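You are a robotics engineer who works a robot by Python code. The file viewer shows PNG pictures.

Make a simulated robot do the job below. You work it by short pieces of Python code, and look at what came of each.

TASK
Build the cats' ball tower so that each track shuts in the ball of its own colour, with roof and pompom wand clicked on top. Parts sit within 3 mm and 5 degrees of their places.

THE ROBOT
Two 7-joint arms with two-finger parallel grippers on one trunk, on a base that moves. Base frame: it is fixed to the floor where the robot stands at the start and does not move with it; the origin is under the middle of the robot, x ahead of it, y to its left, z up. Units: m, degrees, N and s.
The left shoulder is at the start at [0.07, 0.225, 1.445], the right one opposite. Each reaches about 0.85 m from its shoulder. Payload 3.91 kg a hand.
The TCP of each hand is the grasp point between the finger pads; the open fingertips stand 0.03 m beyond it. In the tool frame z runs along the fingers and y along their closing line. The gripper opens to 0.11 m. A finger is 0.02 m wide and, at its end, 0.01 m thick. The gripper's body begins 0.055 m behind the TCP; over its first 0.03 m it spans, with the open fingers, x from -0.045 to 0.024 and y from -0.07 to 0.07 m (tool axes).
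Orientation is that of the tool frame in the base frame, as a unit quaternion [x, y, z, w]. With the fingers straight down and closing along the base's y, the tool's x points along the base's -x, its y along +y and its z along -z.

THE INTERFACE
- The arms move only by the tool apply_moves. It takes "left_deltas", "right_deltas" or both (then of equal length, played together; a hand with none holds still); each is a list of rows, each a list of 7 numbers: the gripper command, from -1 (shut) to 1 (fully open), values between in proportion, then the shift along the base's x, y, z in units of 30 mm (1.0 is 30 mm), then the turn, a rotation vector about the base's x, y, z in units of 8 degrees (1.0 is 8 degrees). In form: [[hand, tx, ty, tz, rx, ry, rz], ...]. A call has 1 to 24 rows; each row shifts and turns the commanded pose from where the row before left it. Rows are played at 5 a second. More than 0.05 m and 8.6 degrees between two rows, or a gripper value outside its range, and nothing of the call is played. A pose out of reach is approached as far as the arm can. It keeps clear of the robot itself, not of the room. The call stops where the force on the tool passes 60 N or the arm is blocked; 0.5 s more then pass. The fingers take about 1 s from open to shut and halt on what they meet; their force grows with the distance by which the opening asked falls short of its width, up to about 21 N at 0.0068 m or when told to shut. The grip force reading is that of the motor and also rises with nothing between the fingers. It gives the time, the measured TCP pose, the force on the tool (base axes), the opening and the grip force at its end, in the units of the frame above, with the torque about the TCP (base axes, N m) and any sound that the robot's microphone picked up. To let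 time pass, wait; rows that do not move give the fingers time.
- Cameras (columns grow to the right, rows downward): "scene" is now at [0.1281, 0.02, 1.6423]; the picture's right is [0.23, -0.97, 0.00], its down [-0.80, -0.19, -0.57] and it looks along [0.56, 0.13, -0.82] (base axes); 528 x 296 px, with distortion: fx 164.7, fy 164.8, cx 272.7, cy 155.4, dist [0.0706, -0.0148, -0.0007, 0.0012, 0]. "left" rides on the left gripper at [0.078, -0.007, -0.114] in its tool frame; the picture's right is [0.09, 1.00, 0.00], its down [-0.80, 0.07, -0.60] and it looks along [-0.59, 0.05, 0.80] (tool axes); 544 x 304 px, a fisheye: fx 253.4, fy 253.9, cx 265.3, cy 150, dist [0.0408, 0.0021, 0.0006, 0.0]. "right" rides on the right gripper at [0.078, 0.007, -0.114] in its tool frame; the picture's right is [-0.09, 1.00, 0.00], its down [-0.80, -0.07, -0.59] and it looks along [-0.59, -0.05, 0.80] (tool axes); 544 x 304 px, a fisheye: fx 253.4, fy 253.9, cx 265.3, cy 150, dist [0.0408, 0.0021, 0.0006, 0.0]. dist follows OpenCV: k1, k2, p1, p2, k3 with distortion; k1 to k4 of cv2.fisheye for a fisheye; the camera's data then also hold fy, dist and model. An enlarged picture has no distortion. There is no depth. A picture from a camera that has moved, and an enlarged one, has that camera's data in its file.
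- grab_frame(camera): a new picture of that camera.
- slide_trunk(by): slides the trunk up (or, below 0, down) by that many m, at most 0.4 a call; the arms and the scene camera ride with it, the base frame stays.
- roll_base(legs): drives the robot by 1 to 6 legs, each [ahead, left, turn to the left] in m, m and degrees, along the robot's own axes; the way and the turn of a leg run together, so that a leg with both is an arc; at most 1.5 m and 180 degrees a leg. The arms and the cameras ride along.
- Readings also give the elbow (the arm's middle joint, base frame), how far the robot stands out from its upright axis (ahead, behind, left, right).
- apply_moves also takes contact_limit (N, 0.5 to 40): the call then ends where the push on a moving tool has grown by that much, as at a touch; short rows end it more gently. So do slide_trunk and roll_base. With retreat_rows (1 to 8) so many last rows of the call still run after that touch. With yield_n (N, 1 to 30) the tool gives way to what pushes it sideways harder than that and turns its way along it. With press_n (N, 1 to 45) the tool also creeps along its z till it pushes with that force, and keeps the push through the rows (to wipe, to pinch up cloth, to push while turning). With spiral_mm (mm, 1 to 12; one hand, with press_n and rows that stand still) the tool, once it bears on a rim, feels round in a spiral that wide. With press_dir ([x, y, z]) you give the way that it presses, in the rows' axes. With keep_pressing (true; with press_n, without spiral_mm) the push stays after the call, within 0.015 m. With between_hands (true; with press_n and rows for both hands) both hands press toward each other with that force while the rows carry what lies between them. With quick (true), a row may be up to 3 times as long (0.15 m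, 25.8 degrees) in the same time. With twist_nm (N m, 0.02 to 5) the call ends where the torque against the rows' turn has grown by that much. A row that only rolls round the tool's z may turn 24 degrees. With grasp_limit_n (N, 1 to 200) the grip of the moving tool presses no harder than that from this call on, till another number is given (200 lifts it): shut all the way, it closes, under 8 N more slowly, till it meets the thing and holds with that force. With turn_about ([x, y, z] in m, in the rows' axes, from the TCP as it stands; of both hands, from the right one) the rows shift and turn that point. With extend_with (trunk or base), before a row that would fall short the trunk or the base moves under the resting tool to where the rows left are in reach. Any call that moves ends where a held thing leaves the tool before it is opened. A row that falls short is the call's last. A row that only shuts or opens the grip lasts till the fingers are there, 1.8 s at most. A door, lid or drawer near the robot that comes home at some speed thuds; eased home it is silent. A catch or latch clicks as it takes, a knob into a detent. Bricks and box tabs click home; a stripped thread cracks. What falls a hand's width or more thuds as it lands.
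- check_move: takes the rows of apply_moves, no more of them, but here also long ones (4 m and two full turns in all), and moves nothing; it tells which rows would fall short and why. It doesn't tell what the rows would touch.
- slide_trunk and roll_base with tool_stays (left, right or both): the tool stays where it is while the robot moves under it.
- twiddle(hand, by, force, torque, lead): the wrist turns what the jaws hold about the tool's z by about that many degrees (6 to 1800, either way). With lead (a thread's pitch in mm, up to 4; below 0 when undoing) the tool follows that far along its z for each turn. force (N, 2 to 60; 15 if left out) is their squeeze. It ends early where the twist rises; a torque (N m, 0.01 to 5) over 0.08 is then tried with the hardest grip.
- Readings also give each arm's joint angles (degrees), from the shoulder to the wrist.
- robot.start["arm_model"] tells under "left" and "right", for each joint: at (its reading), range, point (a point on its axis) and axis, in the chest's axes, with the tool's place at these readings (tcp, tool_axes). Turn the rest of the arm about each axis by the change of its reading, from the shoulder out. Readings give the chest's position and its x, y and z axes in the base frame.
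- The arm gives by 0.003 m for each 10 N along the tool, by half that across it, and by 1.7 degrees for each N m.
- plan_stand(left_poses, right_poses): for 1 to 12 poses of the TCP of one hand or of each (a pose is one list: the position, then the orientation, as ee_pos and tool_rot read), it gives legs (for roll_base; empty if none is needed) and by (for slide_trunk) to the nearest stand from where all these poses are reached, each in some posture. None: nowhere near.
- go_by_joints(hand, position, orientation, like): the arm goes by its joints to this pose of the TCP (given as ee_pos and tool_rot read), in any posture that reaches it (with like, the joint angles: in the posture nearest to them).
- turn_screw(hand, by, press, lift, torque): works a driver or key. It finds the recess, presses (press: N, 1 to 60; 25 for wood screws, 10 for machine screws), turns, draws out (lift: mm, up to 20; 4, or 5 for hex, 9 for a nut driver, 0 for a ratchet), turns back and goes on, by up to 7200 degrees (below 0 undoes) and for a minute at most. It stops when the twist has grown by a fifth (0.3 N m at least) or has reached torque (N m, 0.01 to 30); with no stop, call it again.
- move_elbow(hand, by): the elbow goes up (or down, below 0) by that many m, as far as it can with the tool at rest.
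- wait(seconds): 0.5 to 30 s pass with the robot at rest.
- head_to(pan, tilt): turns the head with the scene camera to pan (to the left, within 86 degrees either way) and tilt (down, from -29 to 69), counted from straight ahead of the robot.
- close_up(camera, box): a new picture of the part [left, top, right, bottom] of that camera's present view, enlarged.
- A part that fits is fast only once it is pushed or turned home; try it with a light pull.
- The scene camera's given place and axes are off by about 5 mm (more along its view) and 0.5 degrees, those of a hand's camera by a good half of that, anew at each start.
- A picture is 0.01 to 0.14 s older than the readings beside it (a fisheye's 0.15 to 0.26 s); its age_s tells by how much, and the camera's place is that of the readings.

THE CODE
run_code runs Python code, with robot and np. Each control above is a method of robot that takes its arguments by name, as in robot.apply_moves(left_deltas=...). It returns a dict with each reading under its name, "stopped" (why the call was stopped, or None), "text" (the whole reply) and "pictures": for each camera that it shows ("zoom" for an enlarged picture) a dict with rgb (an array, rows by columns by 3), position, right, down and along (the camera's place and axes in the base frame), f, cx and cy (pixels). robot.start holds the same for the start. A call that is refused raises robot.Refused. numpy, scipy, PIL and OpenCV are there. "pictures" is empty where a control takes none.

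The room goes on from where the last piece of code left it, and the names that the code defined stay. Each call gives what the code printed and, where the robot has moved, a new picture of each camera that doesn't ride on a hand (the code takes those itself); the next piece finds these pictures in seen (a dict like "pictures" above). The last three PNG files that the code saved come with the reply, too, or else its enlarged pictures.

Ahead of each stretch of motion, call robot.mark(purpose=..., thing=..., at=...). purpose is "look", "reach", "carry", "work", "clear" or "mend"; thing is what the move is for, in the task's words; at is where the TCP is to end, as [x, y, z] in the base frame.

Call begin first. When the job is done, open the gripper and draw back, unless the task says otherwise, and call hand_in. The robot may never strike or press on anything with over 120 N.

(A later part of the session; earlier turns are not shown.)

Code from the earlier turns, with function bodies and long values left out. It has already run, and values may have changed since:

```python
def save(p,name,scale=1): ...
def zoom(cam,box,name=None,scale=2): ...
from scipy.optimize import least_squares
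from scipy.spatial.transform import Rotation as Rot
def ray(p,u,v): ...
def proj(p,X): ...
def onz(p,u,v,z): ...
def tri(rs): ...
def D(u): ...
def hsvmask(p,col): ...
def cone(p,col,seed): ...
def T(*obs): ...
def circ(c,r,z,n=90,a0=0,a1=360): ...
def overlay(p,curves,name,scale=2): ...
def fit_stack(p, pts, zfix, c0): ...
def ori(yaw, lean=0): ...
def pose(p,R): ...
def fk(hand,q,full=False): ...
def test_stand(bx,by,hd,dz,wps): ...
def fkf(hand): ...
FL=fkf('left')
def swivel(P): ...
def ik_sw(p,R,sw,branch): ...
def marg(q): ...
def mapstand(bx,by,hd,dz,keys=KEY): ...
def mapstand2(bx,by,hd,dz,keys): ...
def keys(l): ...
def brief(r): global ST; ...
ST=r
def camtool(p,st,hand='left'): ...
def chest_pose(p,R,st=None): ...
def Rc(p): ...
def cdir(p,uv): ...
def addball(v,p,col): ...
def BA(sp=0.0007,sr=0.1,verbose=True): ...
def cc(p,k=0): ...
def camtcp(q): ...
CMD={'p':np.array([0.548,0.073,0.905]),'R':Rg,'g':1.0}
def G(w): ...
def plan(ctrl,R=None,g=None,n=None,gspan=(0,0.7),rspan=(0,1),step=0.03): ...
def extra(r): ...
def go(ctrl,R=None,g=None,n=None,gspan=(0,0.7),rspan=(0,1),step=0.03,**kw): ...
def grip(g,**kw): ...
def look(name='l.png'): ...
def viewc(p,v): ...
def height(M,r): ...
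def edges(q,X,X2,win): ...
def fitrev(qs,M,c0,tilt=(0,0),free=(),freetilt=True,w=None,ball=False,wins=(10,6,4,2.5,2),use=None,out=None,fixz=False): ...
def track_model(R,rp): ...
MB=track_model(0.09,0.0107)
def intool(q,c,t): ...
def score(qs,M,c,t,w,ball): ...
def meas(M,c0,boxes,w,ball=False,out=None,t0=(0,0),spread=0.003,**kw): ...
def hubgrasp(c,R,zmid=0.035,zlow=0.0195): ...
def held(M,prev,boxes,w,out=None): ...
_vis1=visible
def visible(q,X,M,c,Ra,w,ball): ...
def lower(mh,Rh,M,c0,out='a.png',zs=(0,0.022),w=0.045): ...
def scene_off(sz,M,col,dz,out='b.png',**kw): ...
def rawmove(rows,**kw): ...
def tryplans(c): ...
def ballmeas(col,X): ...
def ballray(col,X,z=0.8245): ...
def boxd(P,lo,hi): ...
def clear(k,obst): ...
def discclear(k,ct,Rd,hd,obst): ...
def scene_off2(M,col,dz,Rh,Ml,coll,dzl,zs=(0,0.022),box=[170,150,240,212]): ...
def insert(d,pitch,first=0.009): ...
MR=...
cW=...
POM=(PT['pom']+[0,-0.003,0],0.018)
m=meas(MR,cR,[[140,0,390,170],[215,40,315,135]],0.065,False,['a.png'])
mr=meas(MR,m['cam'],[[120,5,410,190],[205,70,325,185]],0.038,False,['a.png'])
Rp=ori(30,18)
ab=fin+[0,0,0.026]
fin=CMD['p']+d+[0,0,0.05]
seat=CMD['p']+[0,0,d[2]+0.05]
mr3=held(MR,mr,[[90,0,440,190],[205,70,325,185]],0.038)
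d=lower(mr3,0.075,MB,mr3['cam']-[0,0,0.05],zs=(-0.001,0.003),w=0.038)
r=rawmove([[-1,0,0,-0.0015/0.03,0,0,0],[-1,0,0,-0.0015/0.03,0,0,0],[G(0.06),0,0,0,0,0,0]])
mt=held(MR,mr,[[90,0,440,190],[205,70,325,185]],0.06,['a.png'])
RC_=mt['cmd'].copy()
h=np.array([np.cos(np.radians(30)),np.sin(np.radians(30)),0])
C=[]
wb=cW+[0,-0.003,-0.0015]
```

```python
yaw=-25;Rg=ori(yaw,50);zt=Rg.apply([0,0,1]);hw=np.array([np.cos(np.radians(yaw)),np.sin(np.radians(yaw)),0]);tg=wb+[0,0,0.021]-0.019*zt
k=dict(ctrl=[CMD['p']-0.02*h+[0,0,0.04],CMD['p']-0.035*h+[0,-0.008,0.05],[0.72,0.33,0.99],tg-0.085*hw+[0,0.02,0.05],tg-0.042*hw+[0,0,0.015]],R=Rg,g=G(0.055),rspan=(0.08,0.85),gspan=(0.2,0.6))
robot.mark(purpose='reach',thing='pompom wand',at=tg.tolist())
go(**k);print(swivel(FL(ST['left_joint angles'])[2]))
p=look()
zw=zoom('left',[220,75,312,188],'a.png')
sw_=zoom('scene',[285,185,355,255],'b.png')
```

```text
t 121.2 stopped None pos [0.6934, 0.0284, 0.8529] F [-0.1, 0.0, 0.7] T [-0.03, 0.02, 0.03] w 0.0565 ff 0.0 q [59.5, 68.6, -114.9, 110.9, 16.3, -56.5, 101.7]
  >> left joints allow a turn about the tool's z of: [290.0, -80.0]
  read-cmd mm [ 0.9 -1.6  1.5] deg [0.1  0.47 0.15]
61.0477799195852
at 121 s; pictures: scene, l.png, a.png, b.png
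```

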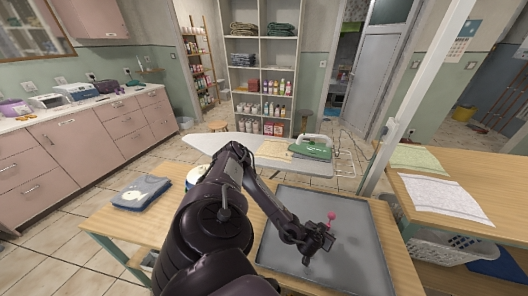

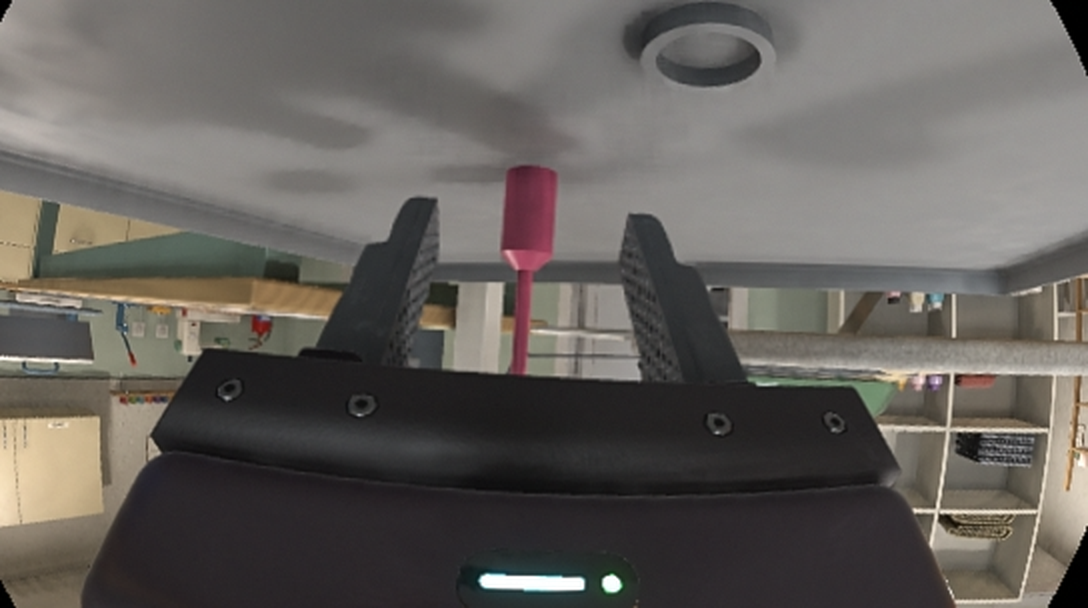

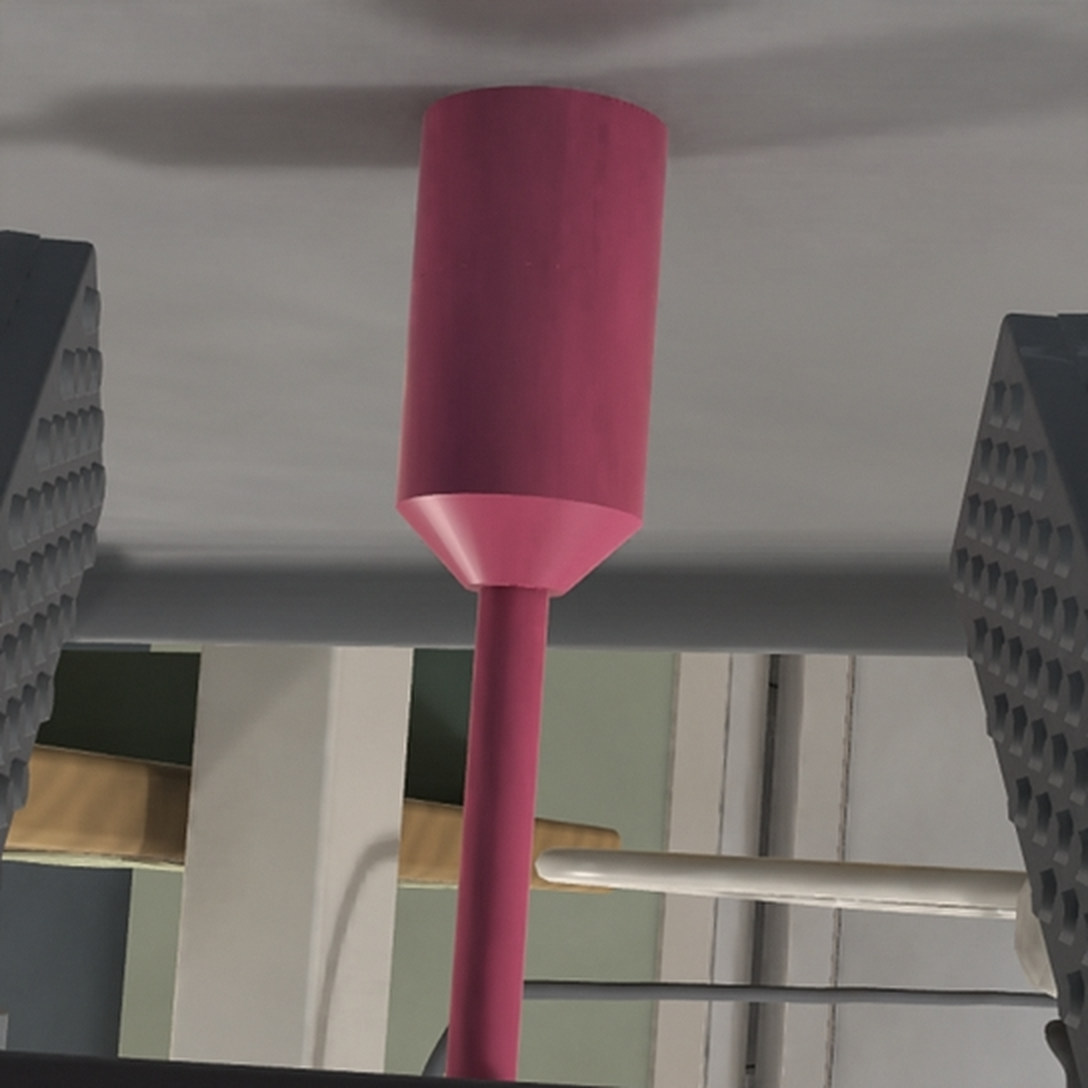

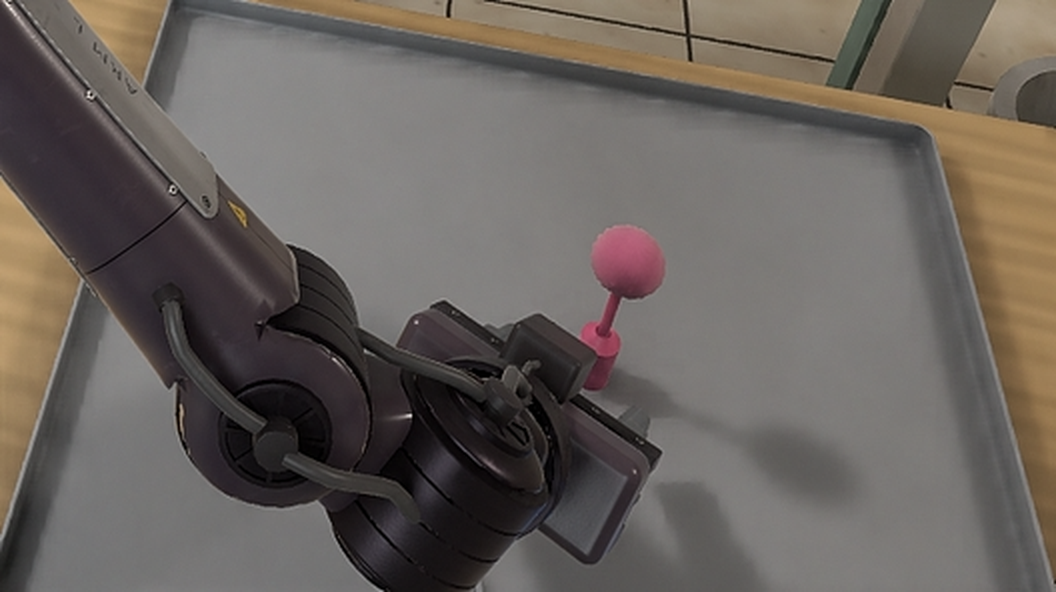

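```python
def wandpts(q,c,t,rs,eps=0.0):
    Ra=Rot.from_rotvec([t[0],t[1],0]).as_matrix();o=(q['position']-c)@Ra;a0=np.arctan2(o[1],o[0]);L=np.hypot(o[0],o[1]);P=[]
    for r,z in ((0.01,0),(0.01,0.032)):
        th=a0+np.radians(np.linspace(-62,62,30))+eps*10;P.append(np.stack([r*np.cos(th),r*np.sin(th),np.full(30,z)],1))
    th=a0+np.radians(np.linspace(-35,35,8))+eps*10;P.append(np.stack([.004*np.cos(th),.004*np.sin(th),np.full(8,.038)],1))
    for s in (-1,1):
        for r,z0,z1,n in ((0.01,0.001,0.031,30),(rs,0.041,0.078,24)):
            a=a0+s*np.arccos(r/L);z=np.linspace(z0,z1,n)+eps;P.append(np.stack([np.full(n,r*np.cos(a)),np.full(n,r*np.sin(a)),z],1))
        z=np.linspace(0.0328,0.0372,8)+eps;r=0.042-z;v=(0.042-o[2])/L
        if abs(v)<0.6: a=a0+s*np.arccos(v);P.append(np.stack([r*np.cos(a),r*np.sin(a),z],1))
    return c+np.concatenate(P)@Ra.T
NOM={'_prof':[[0,1],[-1,-1]]}
def fitwand(q,c0,t0=(0,0),w=None,out=None,wins=(14,8,4,2.5,2),freetilt=True):
    x=np.r_[c0,t0,0.0028]
    for win in wins:
        X=wandpts(q,x[:3],x[3:5],x[5]);e,n,ok=edges(q,X,wandpts(q,x[:3],x[3:5],x[5],1e-5),win)
        if w is not None: ok&=_vis1(q,X,NOM,x[:3],np.eye(3),w+0.002,False)
        def f(y): return np.r_[np.sum((proj(q,wandpts(q,y[:3],y[3:5],y[5]))-e)*n,1)[ok],(y[5]-0.0028)*3000,(y[3:5]-t0)*(0 if freetilt else 3000)]
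        s=least_squares(f,x,loss='cauchy',f_scale=max(0.5,win/4),x_scale=0.001);x=s.x
    print('wand',x[:3],'tilt',np.degrees(x[3:5]),'rs %.5f'%x[5],'n',ok.sum(),'med %.2f'%np.median(np.abs(s.fun)),'inl %.2f'%np.mean(np.abs(s.fun)<0.9))
    if out: overlay(q,[wandpts(q,x[:3],x[3:5],x[5])[ok]],out)
    return x[:3],x[3:5]
q=cc(zw);c,t=fitwand(q,cW,w=0.056,out='a.png');wt,wa=intool(q,c,t);wc=CMD['p']+CMD['R'].apply(wt);print(wt,wa,wc,CMD['R'].apply(wa),wb)
tg=wc+[0,0,0.021]-0.019*zt
k=dict(ctrl=[tg],g=G(0.04),n=6);print(tg,clear(k,[(wc+[0,0,0.098],0.017)]));tryplans([k])
```

```text
wand [0.7459 0.0075 0.804 ] tilt [0.1629 0.2514] rs 0.00281 n 176 med 0.25 inl 0.89
[0.0011 0.0001 0.0761] [-0.7635 -0.0013 -0.6458] [0.7447 0.0057 0.8017] [-0.0042  0.0005  1.    ] [0.7438 0.0061 0.8032]
[0.7316 0.0119 0.8349] [0.011]
0 6 max step 0.010 0.0 every row is in reach
at 121 s; pictures: scene, a.png
```

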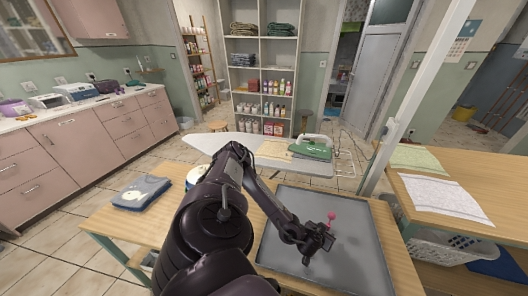

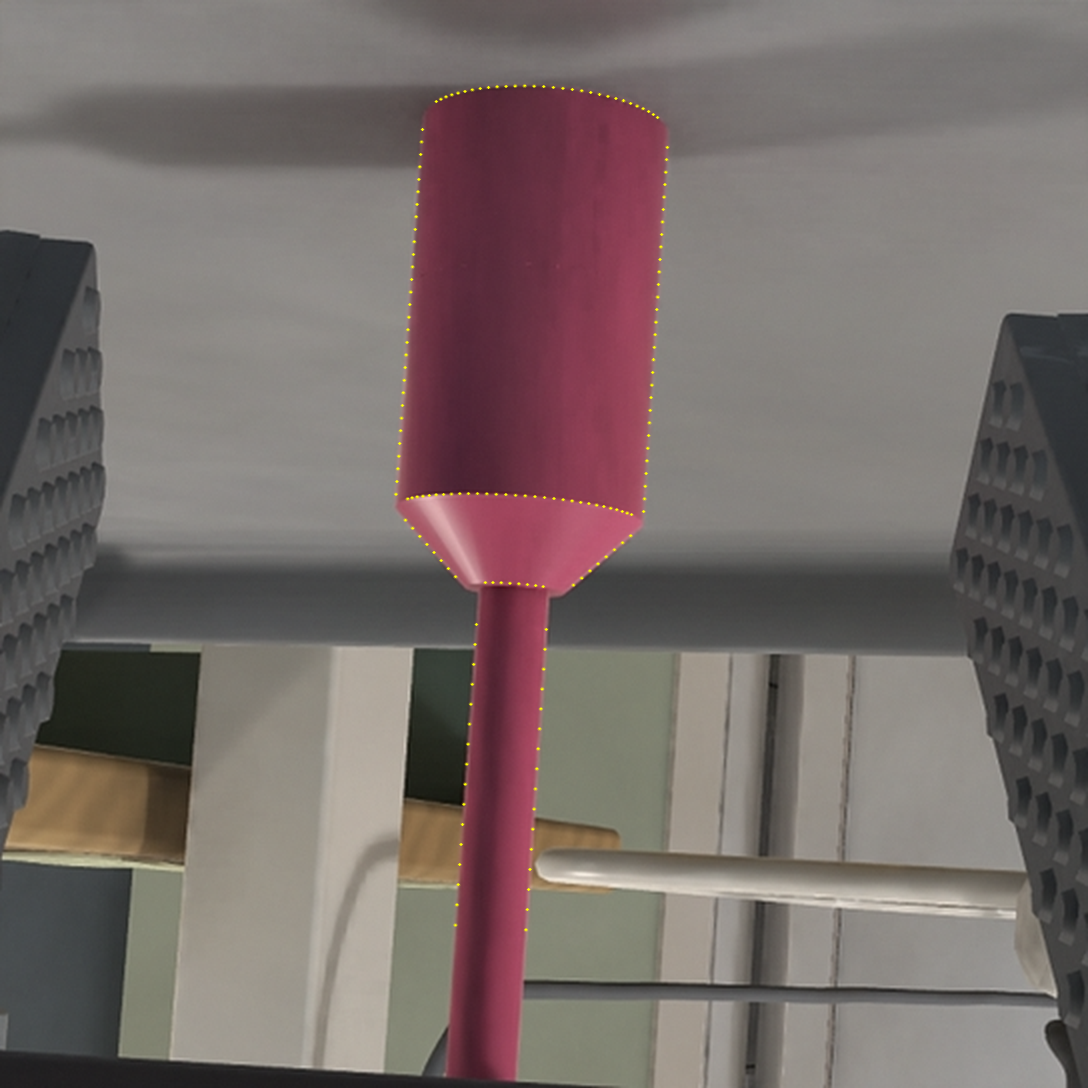

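```python
robot.mark(purpose='reach',thing='pompom wand',at=tg.tolist())
go(**k)
q=cc(zoom('left',[222,85,310,188]));c,t=fitwand(q,c,w=0.04,out='a.png',wins=(25,14,8,4,2.5,2));wt,wa=intool(q,c,t);print(wt+0.021*wa,wa)
assert abs(wt[1])<0.002
grip(-1,grasp_limit_n=7)
q=cc(zoom('left',[222,85,310,188]));c,t=fitwand(q,c,w=0.02,out='b.png',wins=(20,12,8,4,2.5,2));wt,wa=intool(q,c,t);print(wt+0.021*wa,wa)
```

```text
t 122.7 stopped None pos [0.7332, 0.0101, 0.8354] F [1.4, -0.4, -0.5] T [0.01, 0.0, -0.01] w 0.0401 ff 0.0 q [58.2, 64.5, -110.5, 101.5, 10.1, -51.9, 106.4]
  >> left joints allow a turn about the tool's z of: [300.0, -180.0]
  read-cmd mm [ 1.6 -1.8  0.5] deg [-0.24  0.13  0.14]
wand [0.745  0.0074 0.8038] tilt [-0.0656  0.1274] rs 0.00275 n 148 med 0.20 inl 0.87
[-0.0005  0.0003  0.0194] [-0.7666 -0.0015 -0.6422]
t 124.9 stopped None pos [0.7311, 0.0127, 0.8359] F [0.4, 0.6, -0.4] T [-0.01, 0.02, -0.03] w 0.0196 ff 6.2 q [60.3, 64.6, -112.9, 101.8, 9.5, -51.5, 107.4]
  >> left joints allow a turn about the tool's z of: [300.0, -180.0]
Traceback (most recent call last):
  File "code62", line 7, in <module>
    q=cc(zoom('left',[222,85,310,188]));c,t=fitwand(q,c,w=0.02,out='b.png',wins=(20,12,8,4,2.5,2));wt,wa=intool(q,c,t);print(wt+0.021*wa,wa)
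                                            ~~~~~~~^^^^^^^^^^^^^^^^^^^^^^^^^^^^^^^^^^^^^^^^^^^^^^^
  File "code61", line 20, in fitwand
    s=least_squares(f,x,loss='cauchy',f_scale=max(0.5,win/4),x_scale=0.001);x=s.x
  File "code61", line 19, in f
    def f(y): return np.r_[np.sum((proj(q,wandpts(q,y[:3],y[3:5],y[5]))-e)*n,1)[ok],(y[5]-0.0028)*3000,(y[3:5]-t0)*(0 if freetilt else 3000)]
                                   ~~~~~~~~~~~~~~~~~~~~~~~~~~~~~~~~~~~~^~
ValueError: operands could not be broadcast together with shapes (176,2) (192,2)
at 125 s; pictures: scene, a.png
```

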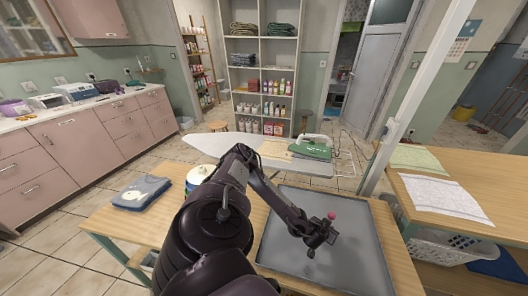

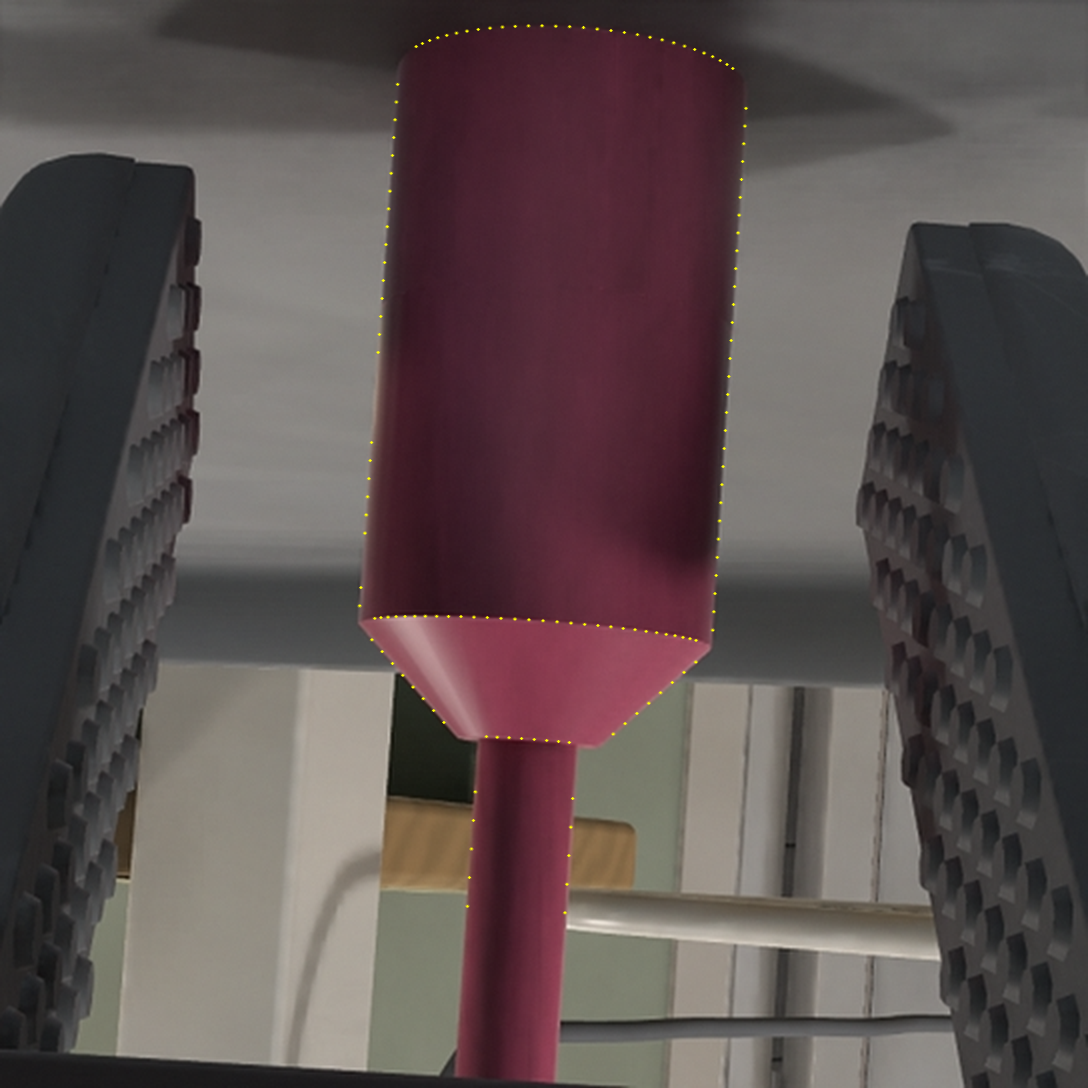

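```python
grip(-1,grasp_limit_n=200)
def wandheld(wt,wa,out='a.png',box=[218,78,314,188],**kw):
    q=cc(zoom('left',box));tp,Rt=camtcp(q);a=Rt.apply(wa);save(q,out,2)
    c,t=fitwand(q,tp+Rt.apply(wt),np.array([-a[1],a[0]]),w=0.026,out=out,**kw);wt,wa=intool(q,c,t);print('in tool',wt,wa);return q,c,t,wt,wa
wt0,wa0=wt.copy(),wa.copy();print(wt0,wa0)
q,c,t,wt,wa=wandheld(wt0+[0,-0.0005,0],wa0,wins=(8,5,3,2,2))
```

```text
t 125.4 stopped None pos [0.7324, 0.0116, 0.8358] F [0.2, -0.3, -0.1] T [0.0, -0.01, 0.01] w 0.019 ff 20.5 q [60.3, 64.5, -112.7, 101.7, 9.0, -51.4, 107.7]
  >> left joints allow a turn about the tool's z of: [300.0, -180.0]
[0.0156 0.0004 0.0329] [-0.7666 -0.0015 -0.6422]
Traceback (most recent call last):
  File "code63", line 7, in <module>
    q,c,t,wt,wa=wandheld(wt0+[0,-0.0005,0],wa0,wins=(8,5,3,2,2))
                ~~~~~~~~^^^^^^^^^^^^^^^^^^^^^^^^^^^^^^^^^^^^^^^^
  File "code63", line 5, in wandheld
    c,t=fitwand(q,tp+Rt.apply(wt),np.array([-a[1],a[0]]),w=0.026,out=out,**kw);wt,wa=intool(q,c,t);print('in tool',wt,wa);return q,c,t,wt,wa
        ~~~~~~~^^^^^^^^^^^^^^^^^^^^^^^^^^^^^^^^^^^^^^^^^^^^^^^^^^^^^^^^^^^^^^^
  File "code61", line 20, in fitwand
    s=least_squares(f,x,loss='cauchy',f_scale=max(0.5,win/4),x_scale=0.001);x=s.x
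  File "code61", line 19, in f
    def f(y): return np.r_[np.sum((proj(q,wandpts(q,y[:3],y[3:5],y[5]))-e)*n,1)[ok],(y[5]-0.0028)*3000,(y[3:5]-t0)*(0 if freetilt else 3000)]
                                   ~~~~~~~~~~~~~~~~~~~~~~~~~~~~~~~~~~~~^~
ValueError: operands could not be broadcast together with shapes (176,2) (192,2)
at 125 s; pictures: scene, a.png
```

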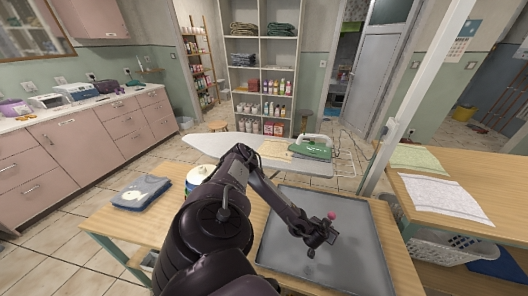

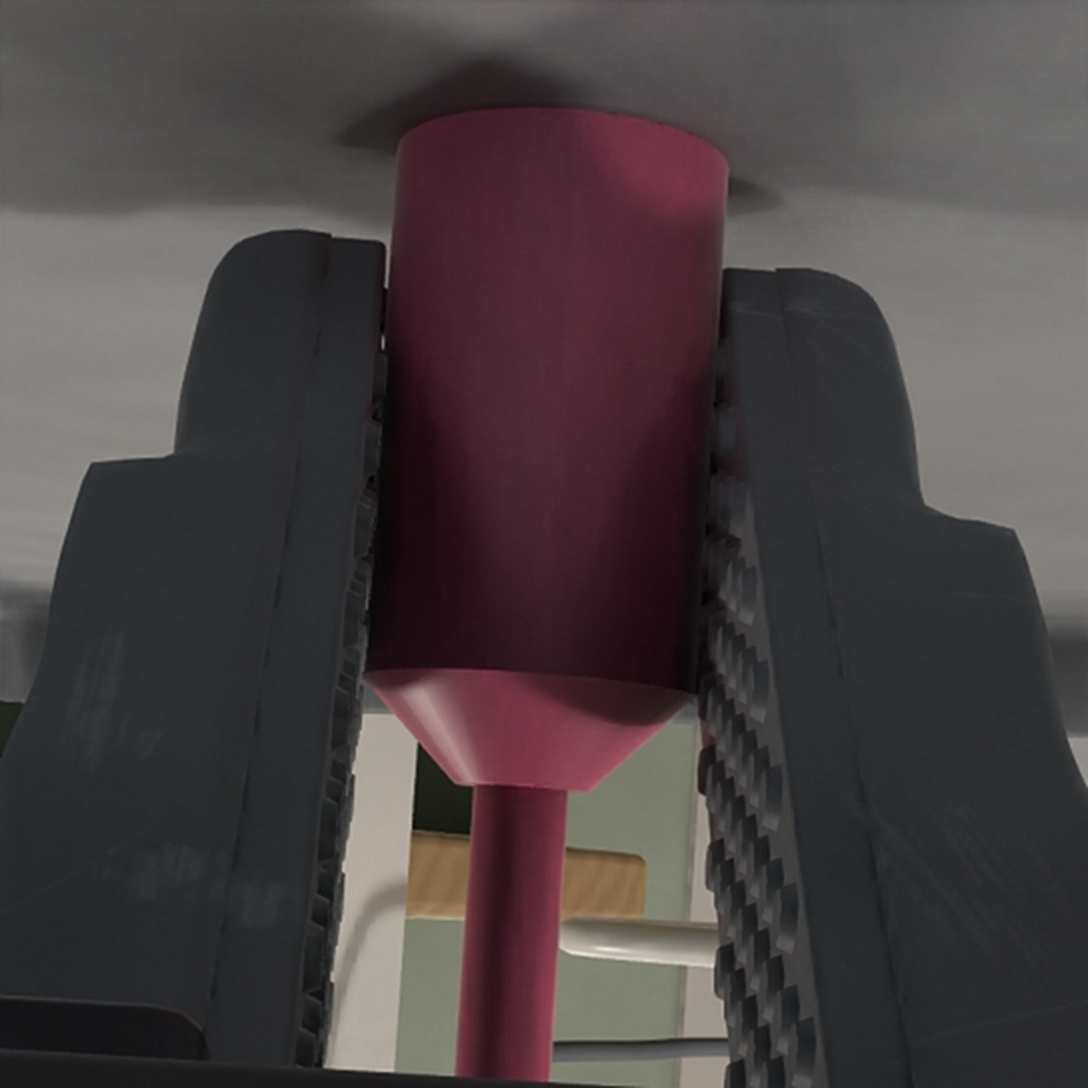

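```python
_wp=wandpts
def wandpts(q,c,t,rs,eps=0.0):
    Ra=Rot.from_rotvec([t[0],t[1],0]).as_matrix();o=(q['position']-c)@Ra;a0=np.arctan2(o[1],o[0]);L=max(np.hypot(o[0],o[1]),0.02);P=[]
    for r,z in ((0.01,0),(0.01,0.032)):
        th=a0+np.radians(np.linspace(-62,62,30))+eps*10;P.append(np.stack([r*np.cos(th),r*np.sin(th),np.full(30,z)],1))
    th=a0+np.radians(np.linspace(-35,35,8))+eps*10;P.append(np.stack([.004*np.cos(th),.004*np.sin(th),np.full(8,.038)],1))
    for s in (-1,1):
        for r,z0,z1,n in ((0.01,0.0005,0.0045,10),(rs,0.040,0.053,16)):
            a=a0+s*np.arccos(np.clip(r/L,-1,1));z=np.linspace(z0,z1,n)+eps;P.append(np.stack([np.full(n,r*np.cos(a)),np.full(n,r*np.sin(a)),z],1))
        z=np.linspace(0.0335,0.0372,8)+eps;r=0.042-z;a=a0+s*np.arccos(np.clip((0.042-o[2])/L,-.9,.9));P.append(np.stack([r*np.cos(a),r*np.sin(a),z],1))
    return c+np.concatenate(P)@Ra.T
def wandheld(wt,wa,out='a.png',box=[218,78,314,188],**kw):
    q=cc(zoom('left',box));tp,Rt=camtcp(q);a=Rt.apply(wa)
    c,t=fitwand(q,tp+Rt.apply(wt),np.array([-a[1],a[0]]),w=None,out=out,**kw);wt,wa=intool(q,c,t);print('in tool',wt,wa);return q,c,t,wt,wa
q,c,t,wt,wa=wandheld(wt0,wa0,wins=(8,5,3,2,2),out='c.png')
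assert np.linalg.norm(wt-wt0)<0.003 and np.linalg.norm(wa-wa0)<0.04
Rp=ori(30,50);fin=RC_+[0,0,0.039]-Rp.apply(wt);ab=fin+[0,0,0.024];print(fin)
k=dict(ctrl=[CMD['p']+[0,0,0.08],[0.80,0.28,1.05],ab+[0,0,0.025],ab],R=Rp,rspan=(0.08,0.95))
print(clear(k,[(RC_+[0,0,0.045],0.008),(RC_+[0,0,-0.05],0.1)]))
robot.mark(purpose='carry',thing='pompom wand',at=fin.tolist())
go(**k);print(swivel(FL(ST['left_joint angles'])[2]))
q,c,t,wt,wa=wandheld(wt,wa,wins=(8,5,3,2,2),box=[205,35,330,188],out='a.png')
m=meas(MR,mt['cam'],[[110,0,420,120],[215,10,325,100]],0.02,False,['b.png'])
print('roof peg base - wand foot mm',(m['cam']+Rot.from_rotvec([*m['tilt'],0]).apply([0,0,0.039])-c)*1000,'tilt',np.degrees(t-m['tilt']))
sz=zoom('scene',[165,130,240,205],'c.png')
```

```text
wand [0.7428 0.0088 0.8042] tilt [-0.1037  0.1988] rs 0.00275 n 135 med 0.20 inl 0.91
in tool [ 0.016  -0.0001  0.0299] [-0.7631 -0.0011 -0.6463]
Traceback (most recent call last):
  File "code64", line 17, in <module>
    assert np.linalg.norm(wt-wt0)<0.003 and np.linalg.norm(wa-wa0)<0.04
           ^^^^^^^^^^^^^^^^^^^^^^^^^^^^^^^^^^^^^^^^^^^^^^^^^^^^^^^^^^^^
AssertionError
at 125 s; pictures: c.png
```

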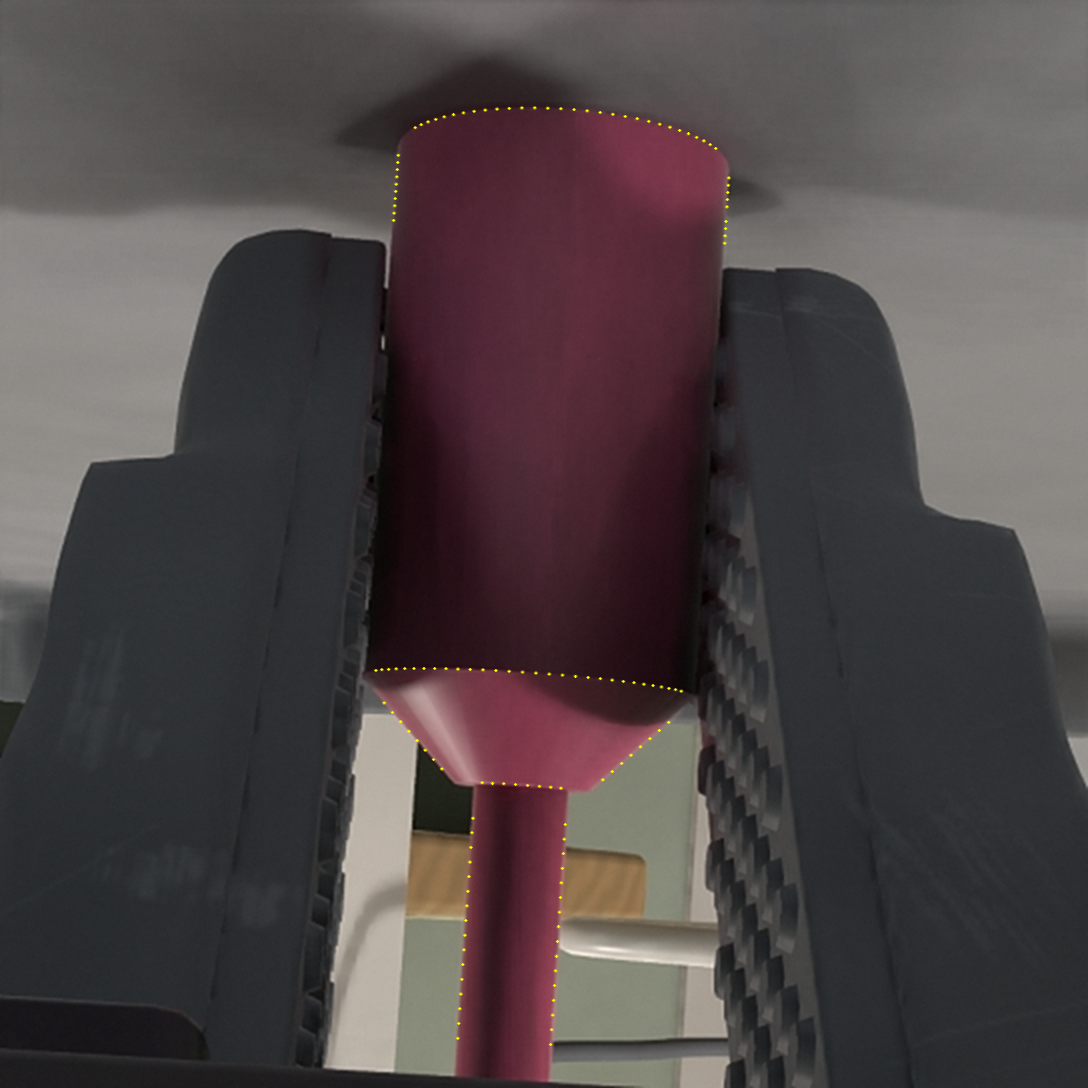

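```python
Rp=ori(30,50);fin=RC_+[0,0,0.039]-Rp.apply(wt);ab=fin+[0,0,0.024];print(fin)
k=dict(ctrl=[CMD['p']+[0,0,0.08],[0.80,0.28,1.05],ab+[0,0,0.025],ab],R=Rp,rspan=(0.08,0.95))
print(clear(k,[(RC_+[0,0,0.045],0.008),(RC_+[0,0,-0.07],0.11)]))
robot.mark(purpose='carry',thing='pompom wand',at=fin.tolist())
go(**k);print(swivel(FL(ST['left_joint angles'])[2]))
q,c,t,wt,wa=wandheld(wt,wa,wins=(8,5,3,2,2),box=[205,35,330,188],out='a.png')
m=meas(MR,mt['cam'],[[110,0,420,120],[215,10,325,100]],0.02,False,['b.png'])
print('roof peg base - wand foot mm',(m['cam']+Rot.from_rotvec([*m['tilt'],0]).apply([0,0,0.039])-c)*1000,'tilt',np.degrees(t-m['tilt']))
sz=zoom('scene',[165,130,240,205],'c.png')
```

```text
[0.7472 0.6277 1.0227]
[0.017 0.028]
t 130.7 stopped None pos [0.7489, 0.6281, 1.0475] F [-1.5, 0.0, -0.2] T [0.0, 0.02, 0.02] w 0.0189 ff 20.9 q [69.9, 144.1, -104.6, 103.5, -18.8, -18.9, 121.3]
  >> left joints allow a turn about the tool's z of: [360.0, -60.0]
  read-cmd mm [1.7 0.4 0.8] deg [-0.15 -0.1  -0.29]
60.36887448032454
wand [0.7579 0.6357 1.0184] tilt [-0.1774 -0.0142] rs 0.00274 n 133 med 0.06 inl 0.97
in tool [ 0.016  -0.0002  0.0301] [-0.7664  0.001  -0.6423]
c [0.7566 0.6368 0.9545] tilt deg [-0.2143  0.1054] n 415 med px 0.25
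score 0.78 camtcp-cmd [-0.5  1.9  3.4] [-0.11 -0.02 -0.32] 
in tool [0.0653 0.0016 0.0708] [-0.7678  0.0005 -0.6407] 
by cmd [0.757  0.6352 0.9511] axis [0.0021 0.0018 1.    ] by read [0.7589 0.6353 0.952 ]
roof peg base - wand foot mm [ -1.2751   1.276  -24.8908] tilt [ 0.0369 -0.1196]
at 131 s; pictures: scene, a.png, b.png, c.png
```

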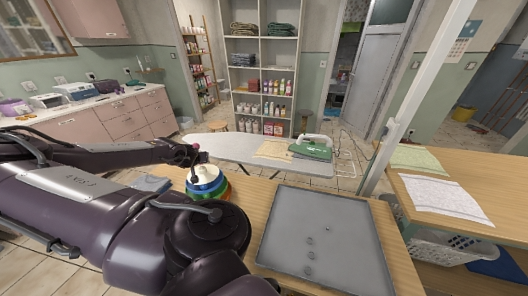

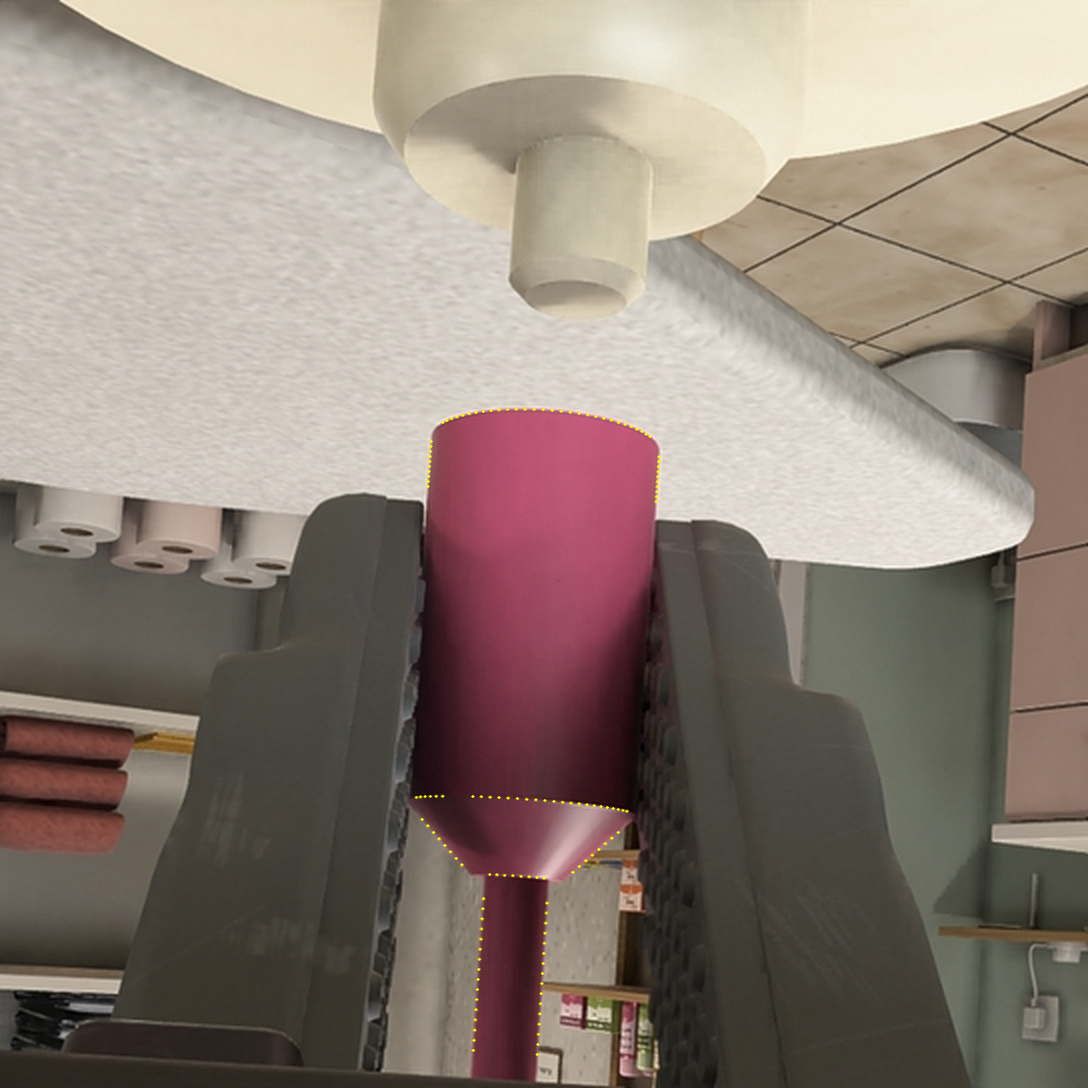

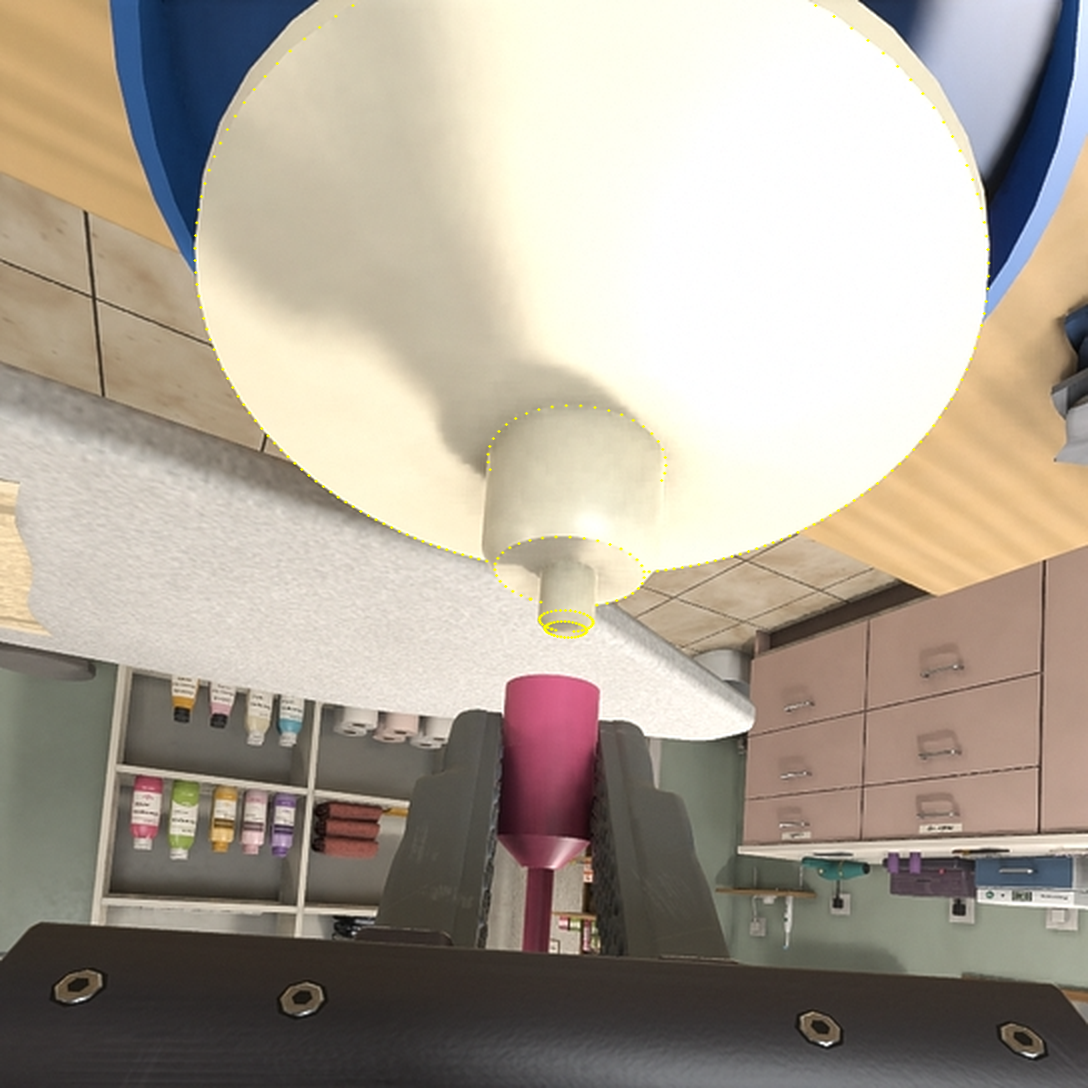

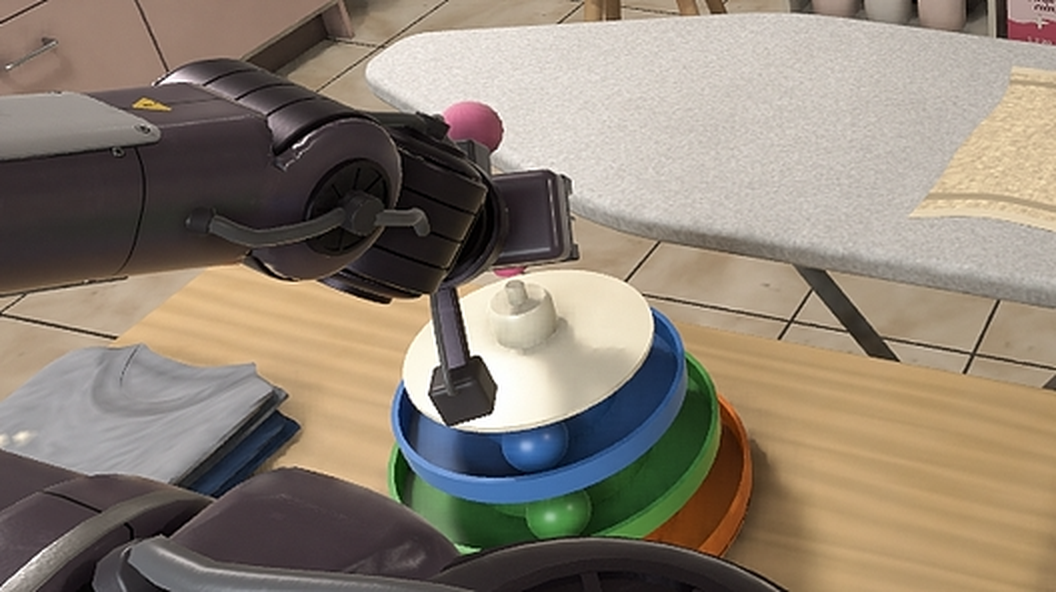

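```python
def woff(out='a.png'):
    global q,c,t,wt,wa,m
    q,c,t,wt,wa=wandheld(wt,wa,wins=(8,5,3,2,2),box=[205,35,330,188],out=out)
    m=meas(MRk,m['cam'],[[110,0,420,130],[205,20,330,125]],0.02,False)
    d=m['cam']+Rot.from_rotvec([*m['tilt'],0]).apply([0,0,0.039])-c;print('roof peg base - wand foot mm',d*1000,'tilt',np.degrees(t-m['tilt']));return d
MRk={k:v for k,v in MR.items() if k not in('pc','pt')}
d=m['cam']+Rot.from_rotvec([*m['tilt'],0]).apply([0,0,0.039])-c
fin=CMD['p']+d
robot.mark(purpose='carry',thing='pompom wand',at=fin.tolist())
r=rawmove([[-1,d[0]/2/0.03,d[1]/2/0.03,-0.004/0.03,0,0,0]]*2+[[-1,0,0,(d[2]+0.0145+0.008)/0.03,0,0,0]],contact_limit=5)
d=woff()
assert not r['stopped'] and np.linalg.norm(d[:2])<0.0025
r=insert(d,0.0003,first=0.002)
d=woff()
```

```text
t 131.8 stopped None pos [0.7475, 0.6285, 1.0379] F [-0.2, 0.6, -0.2] T [0.0, -0.03, -0.03] w 0.0189 ff 21.5 q [66.9, 142.5, -107.0, 103.1, -14.7, -18.8, 123.2]
  >> left joints allow a turn about the tool's z of: [360.0, -60.0]
wand [0.7573 0.6371 1.0066] tilt [-0.1665  0.0074] rs 0.00274 n 135 med 0.21 inl 0.98
in tool [ 0.016  -0.0002  0.0301] [-0.7674  0.0009 -0.6411]
c [0.7576 0.6363 0.9542] tilt deg [-0.1541 -0.0397] n 300 med px 0.24
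score 0.88 camtcp-cmd [0.1 1.9 1.9] [-0.06 -0.08 -0.23] 
in tool [ 0.0563 -0.001   0.0637] [-0.7669  0.0011 -0.6417] 
by cmd [0.7574 0.6345 0.9522] axis [0.0006 0.0016 1.    ] by read [0.7591 0.6337 0.9538]
roof peg base - wand foot mm [  0.3032  -0.6886 -13.4019] tilt [-0.0125  0.047 ]
every row is in reach
t 133.7 stopped None pos [0.7482, 0.6272, 1.0248] F [0.7, 2.1, 0.4] T [-0.01, 0.0, 0.0] w 0.0189 ff 21.6 q [67.9, 141.3, -109.2, 102.3, -13.0, -19.6, 122.6]
  >> left joints allow a turn about the tool's z of: [360.0, -60.0]
wand [0.7574 0.6363 0.9932] tilt [-0.1579  0.1226] rs 0.00274 n 136 med 0.17 inl 0.98
in tool [ 0.016  -0.0002  0.0302] [-0.7669  0.0006 -0.6417]
c [0.7576 0.6363 0.9532] tilt deg [-0.2085  0.1584] n 283 med px 0.25
score 0.78 camtcp-cmd [-0.1  1.9  1.7] [-0.09  0.07 -0.36] 
in tool [ 0.0465 -0.0003  0.0561] [-0.7676  0.0011 -0.641 ] 
by cmd [0.7577 0.6346 0.9515] axis [0.0015 0.0021 1.    ] by read [0.7598 0.6334 0.9531]
roof peg base - wand foot mm [ 0.3324  0.1341 -1.0135] tilt [ 0.0506 -0.0359]
at 134 s; pictures: scene, a.png
```

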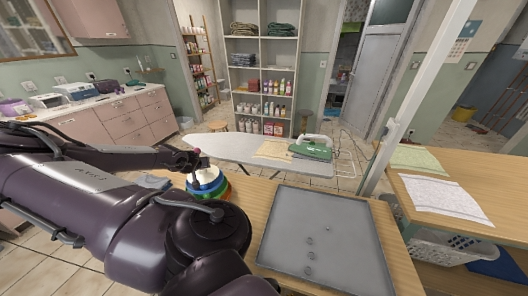

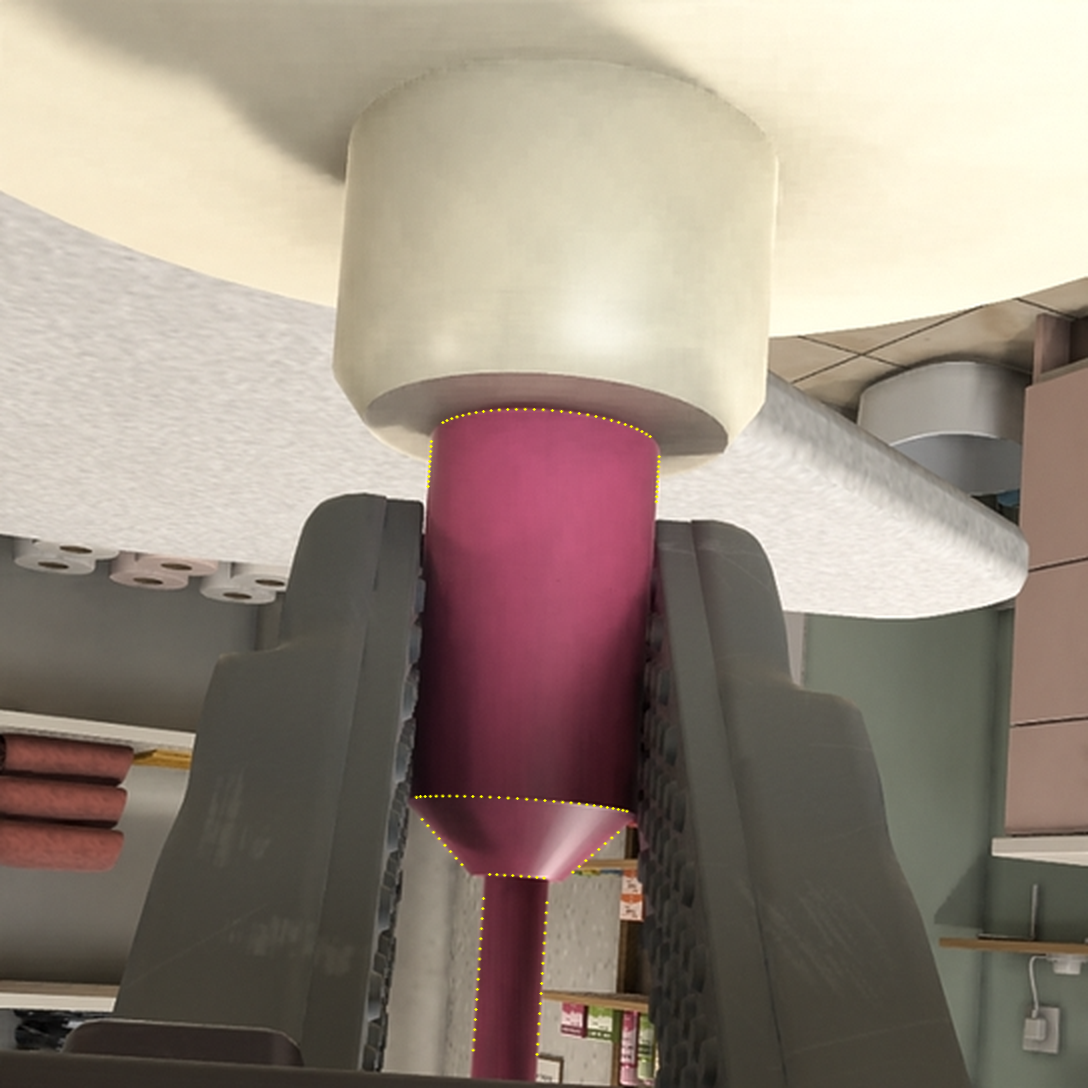

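```python
seat=CMD['p']+[0,0,d[2]]
robot.mark(purpose='work',thing='pompom wand',at=seat.tolist())
r=rawmove([[-1,0,0,0,0,0,0]]*5,press_n=10,press_dir=[0,0,-1])
d=woff()
```

```text
t 134.8 stopped None pos [0.7475, 0.6285, 1.0227] F [-0.3, 0.9, 10.7] T [0.08, 0.02, 0.02] w 0.0189 ff 21.1 q [68.3, 140.9, -109.9, 101.9, -12.2, -19.9, 122.3]
  >> left joints allow a turn about the tool's z of: [360.0, -60.0]
  >> heard: snap
wand [0.7567 0.637  0.9935] tilt [ 0.0013 -0.0535] rs 0.00274 n 135 med 0.02 inl 0.97
in tool [ 0.0161 -0.0002  0.0301] [-0.7699 -0.0001 -0.6382]
c [0.7567 0.6369 0.9546] tilt deg [-0.1327  0.0787] n 285 med px 0.25
score 0.83 camtcp-cmd [-2.1  2.3  2.4] [ 0.17 -0.35 -0.28] 
in tool [ 0.0461 -0.0002  0.0548] [-0.7719  0.0008 -0.6357] 
by cmd [0.7583 0.6345 0.9522] axis [0.0075 0.0053 1.    ] by read [0.759  0.6347 0.9523]
roof peg base - wand foot mm [ 0.0106 -0.0312  0.1145] tilt [ 0.134  -0.1322]
at 135 s; pictures: scene, a.png
```

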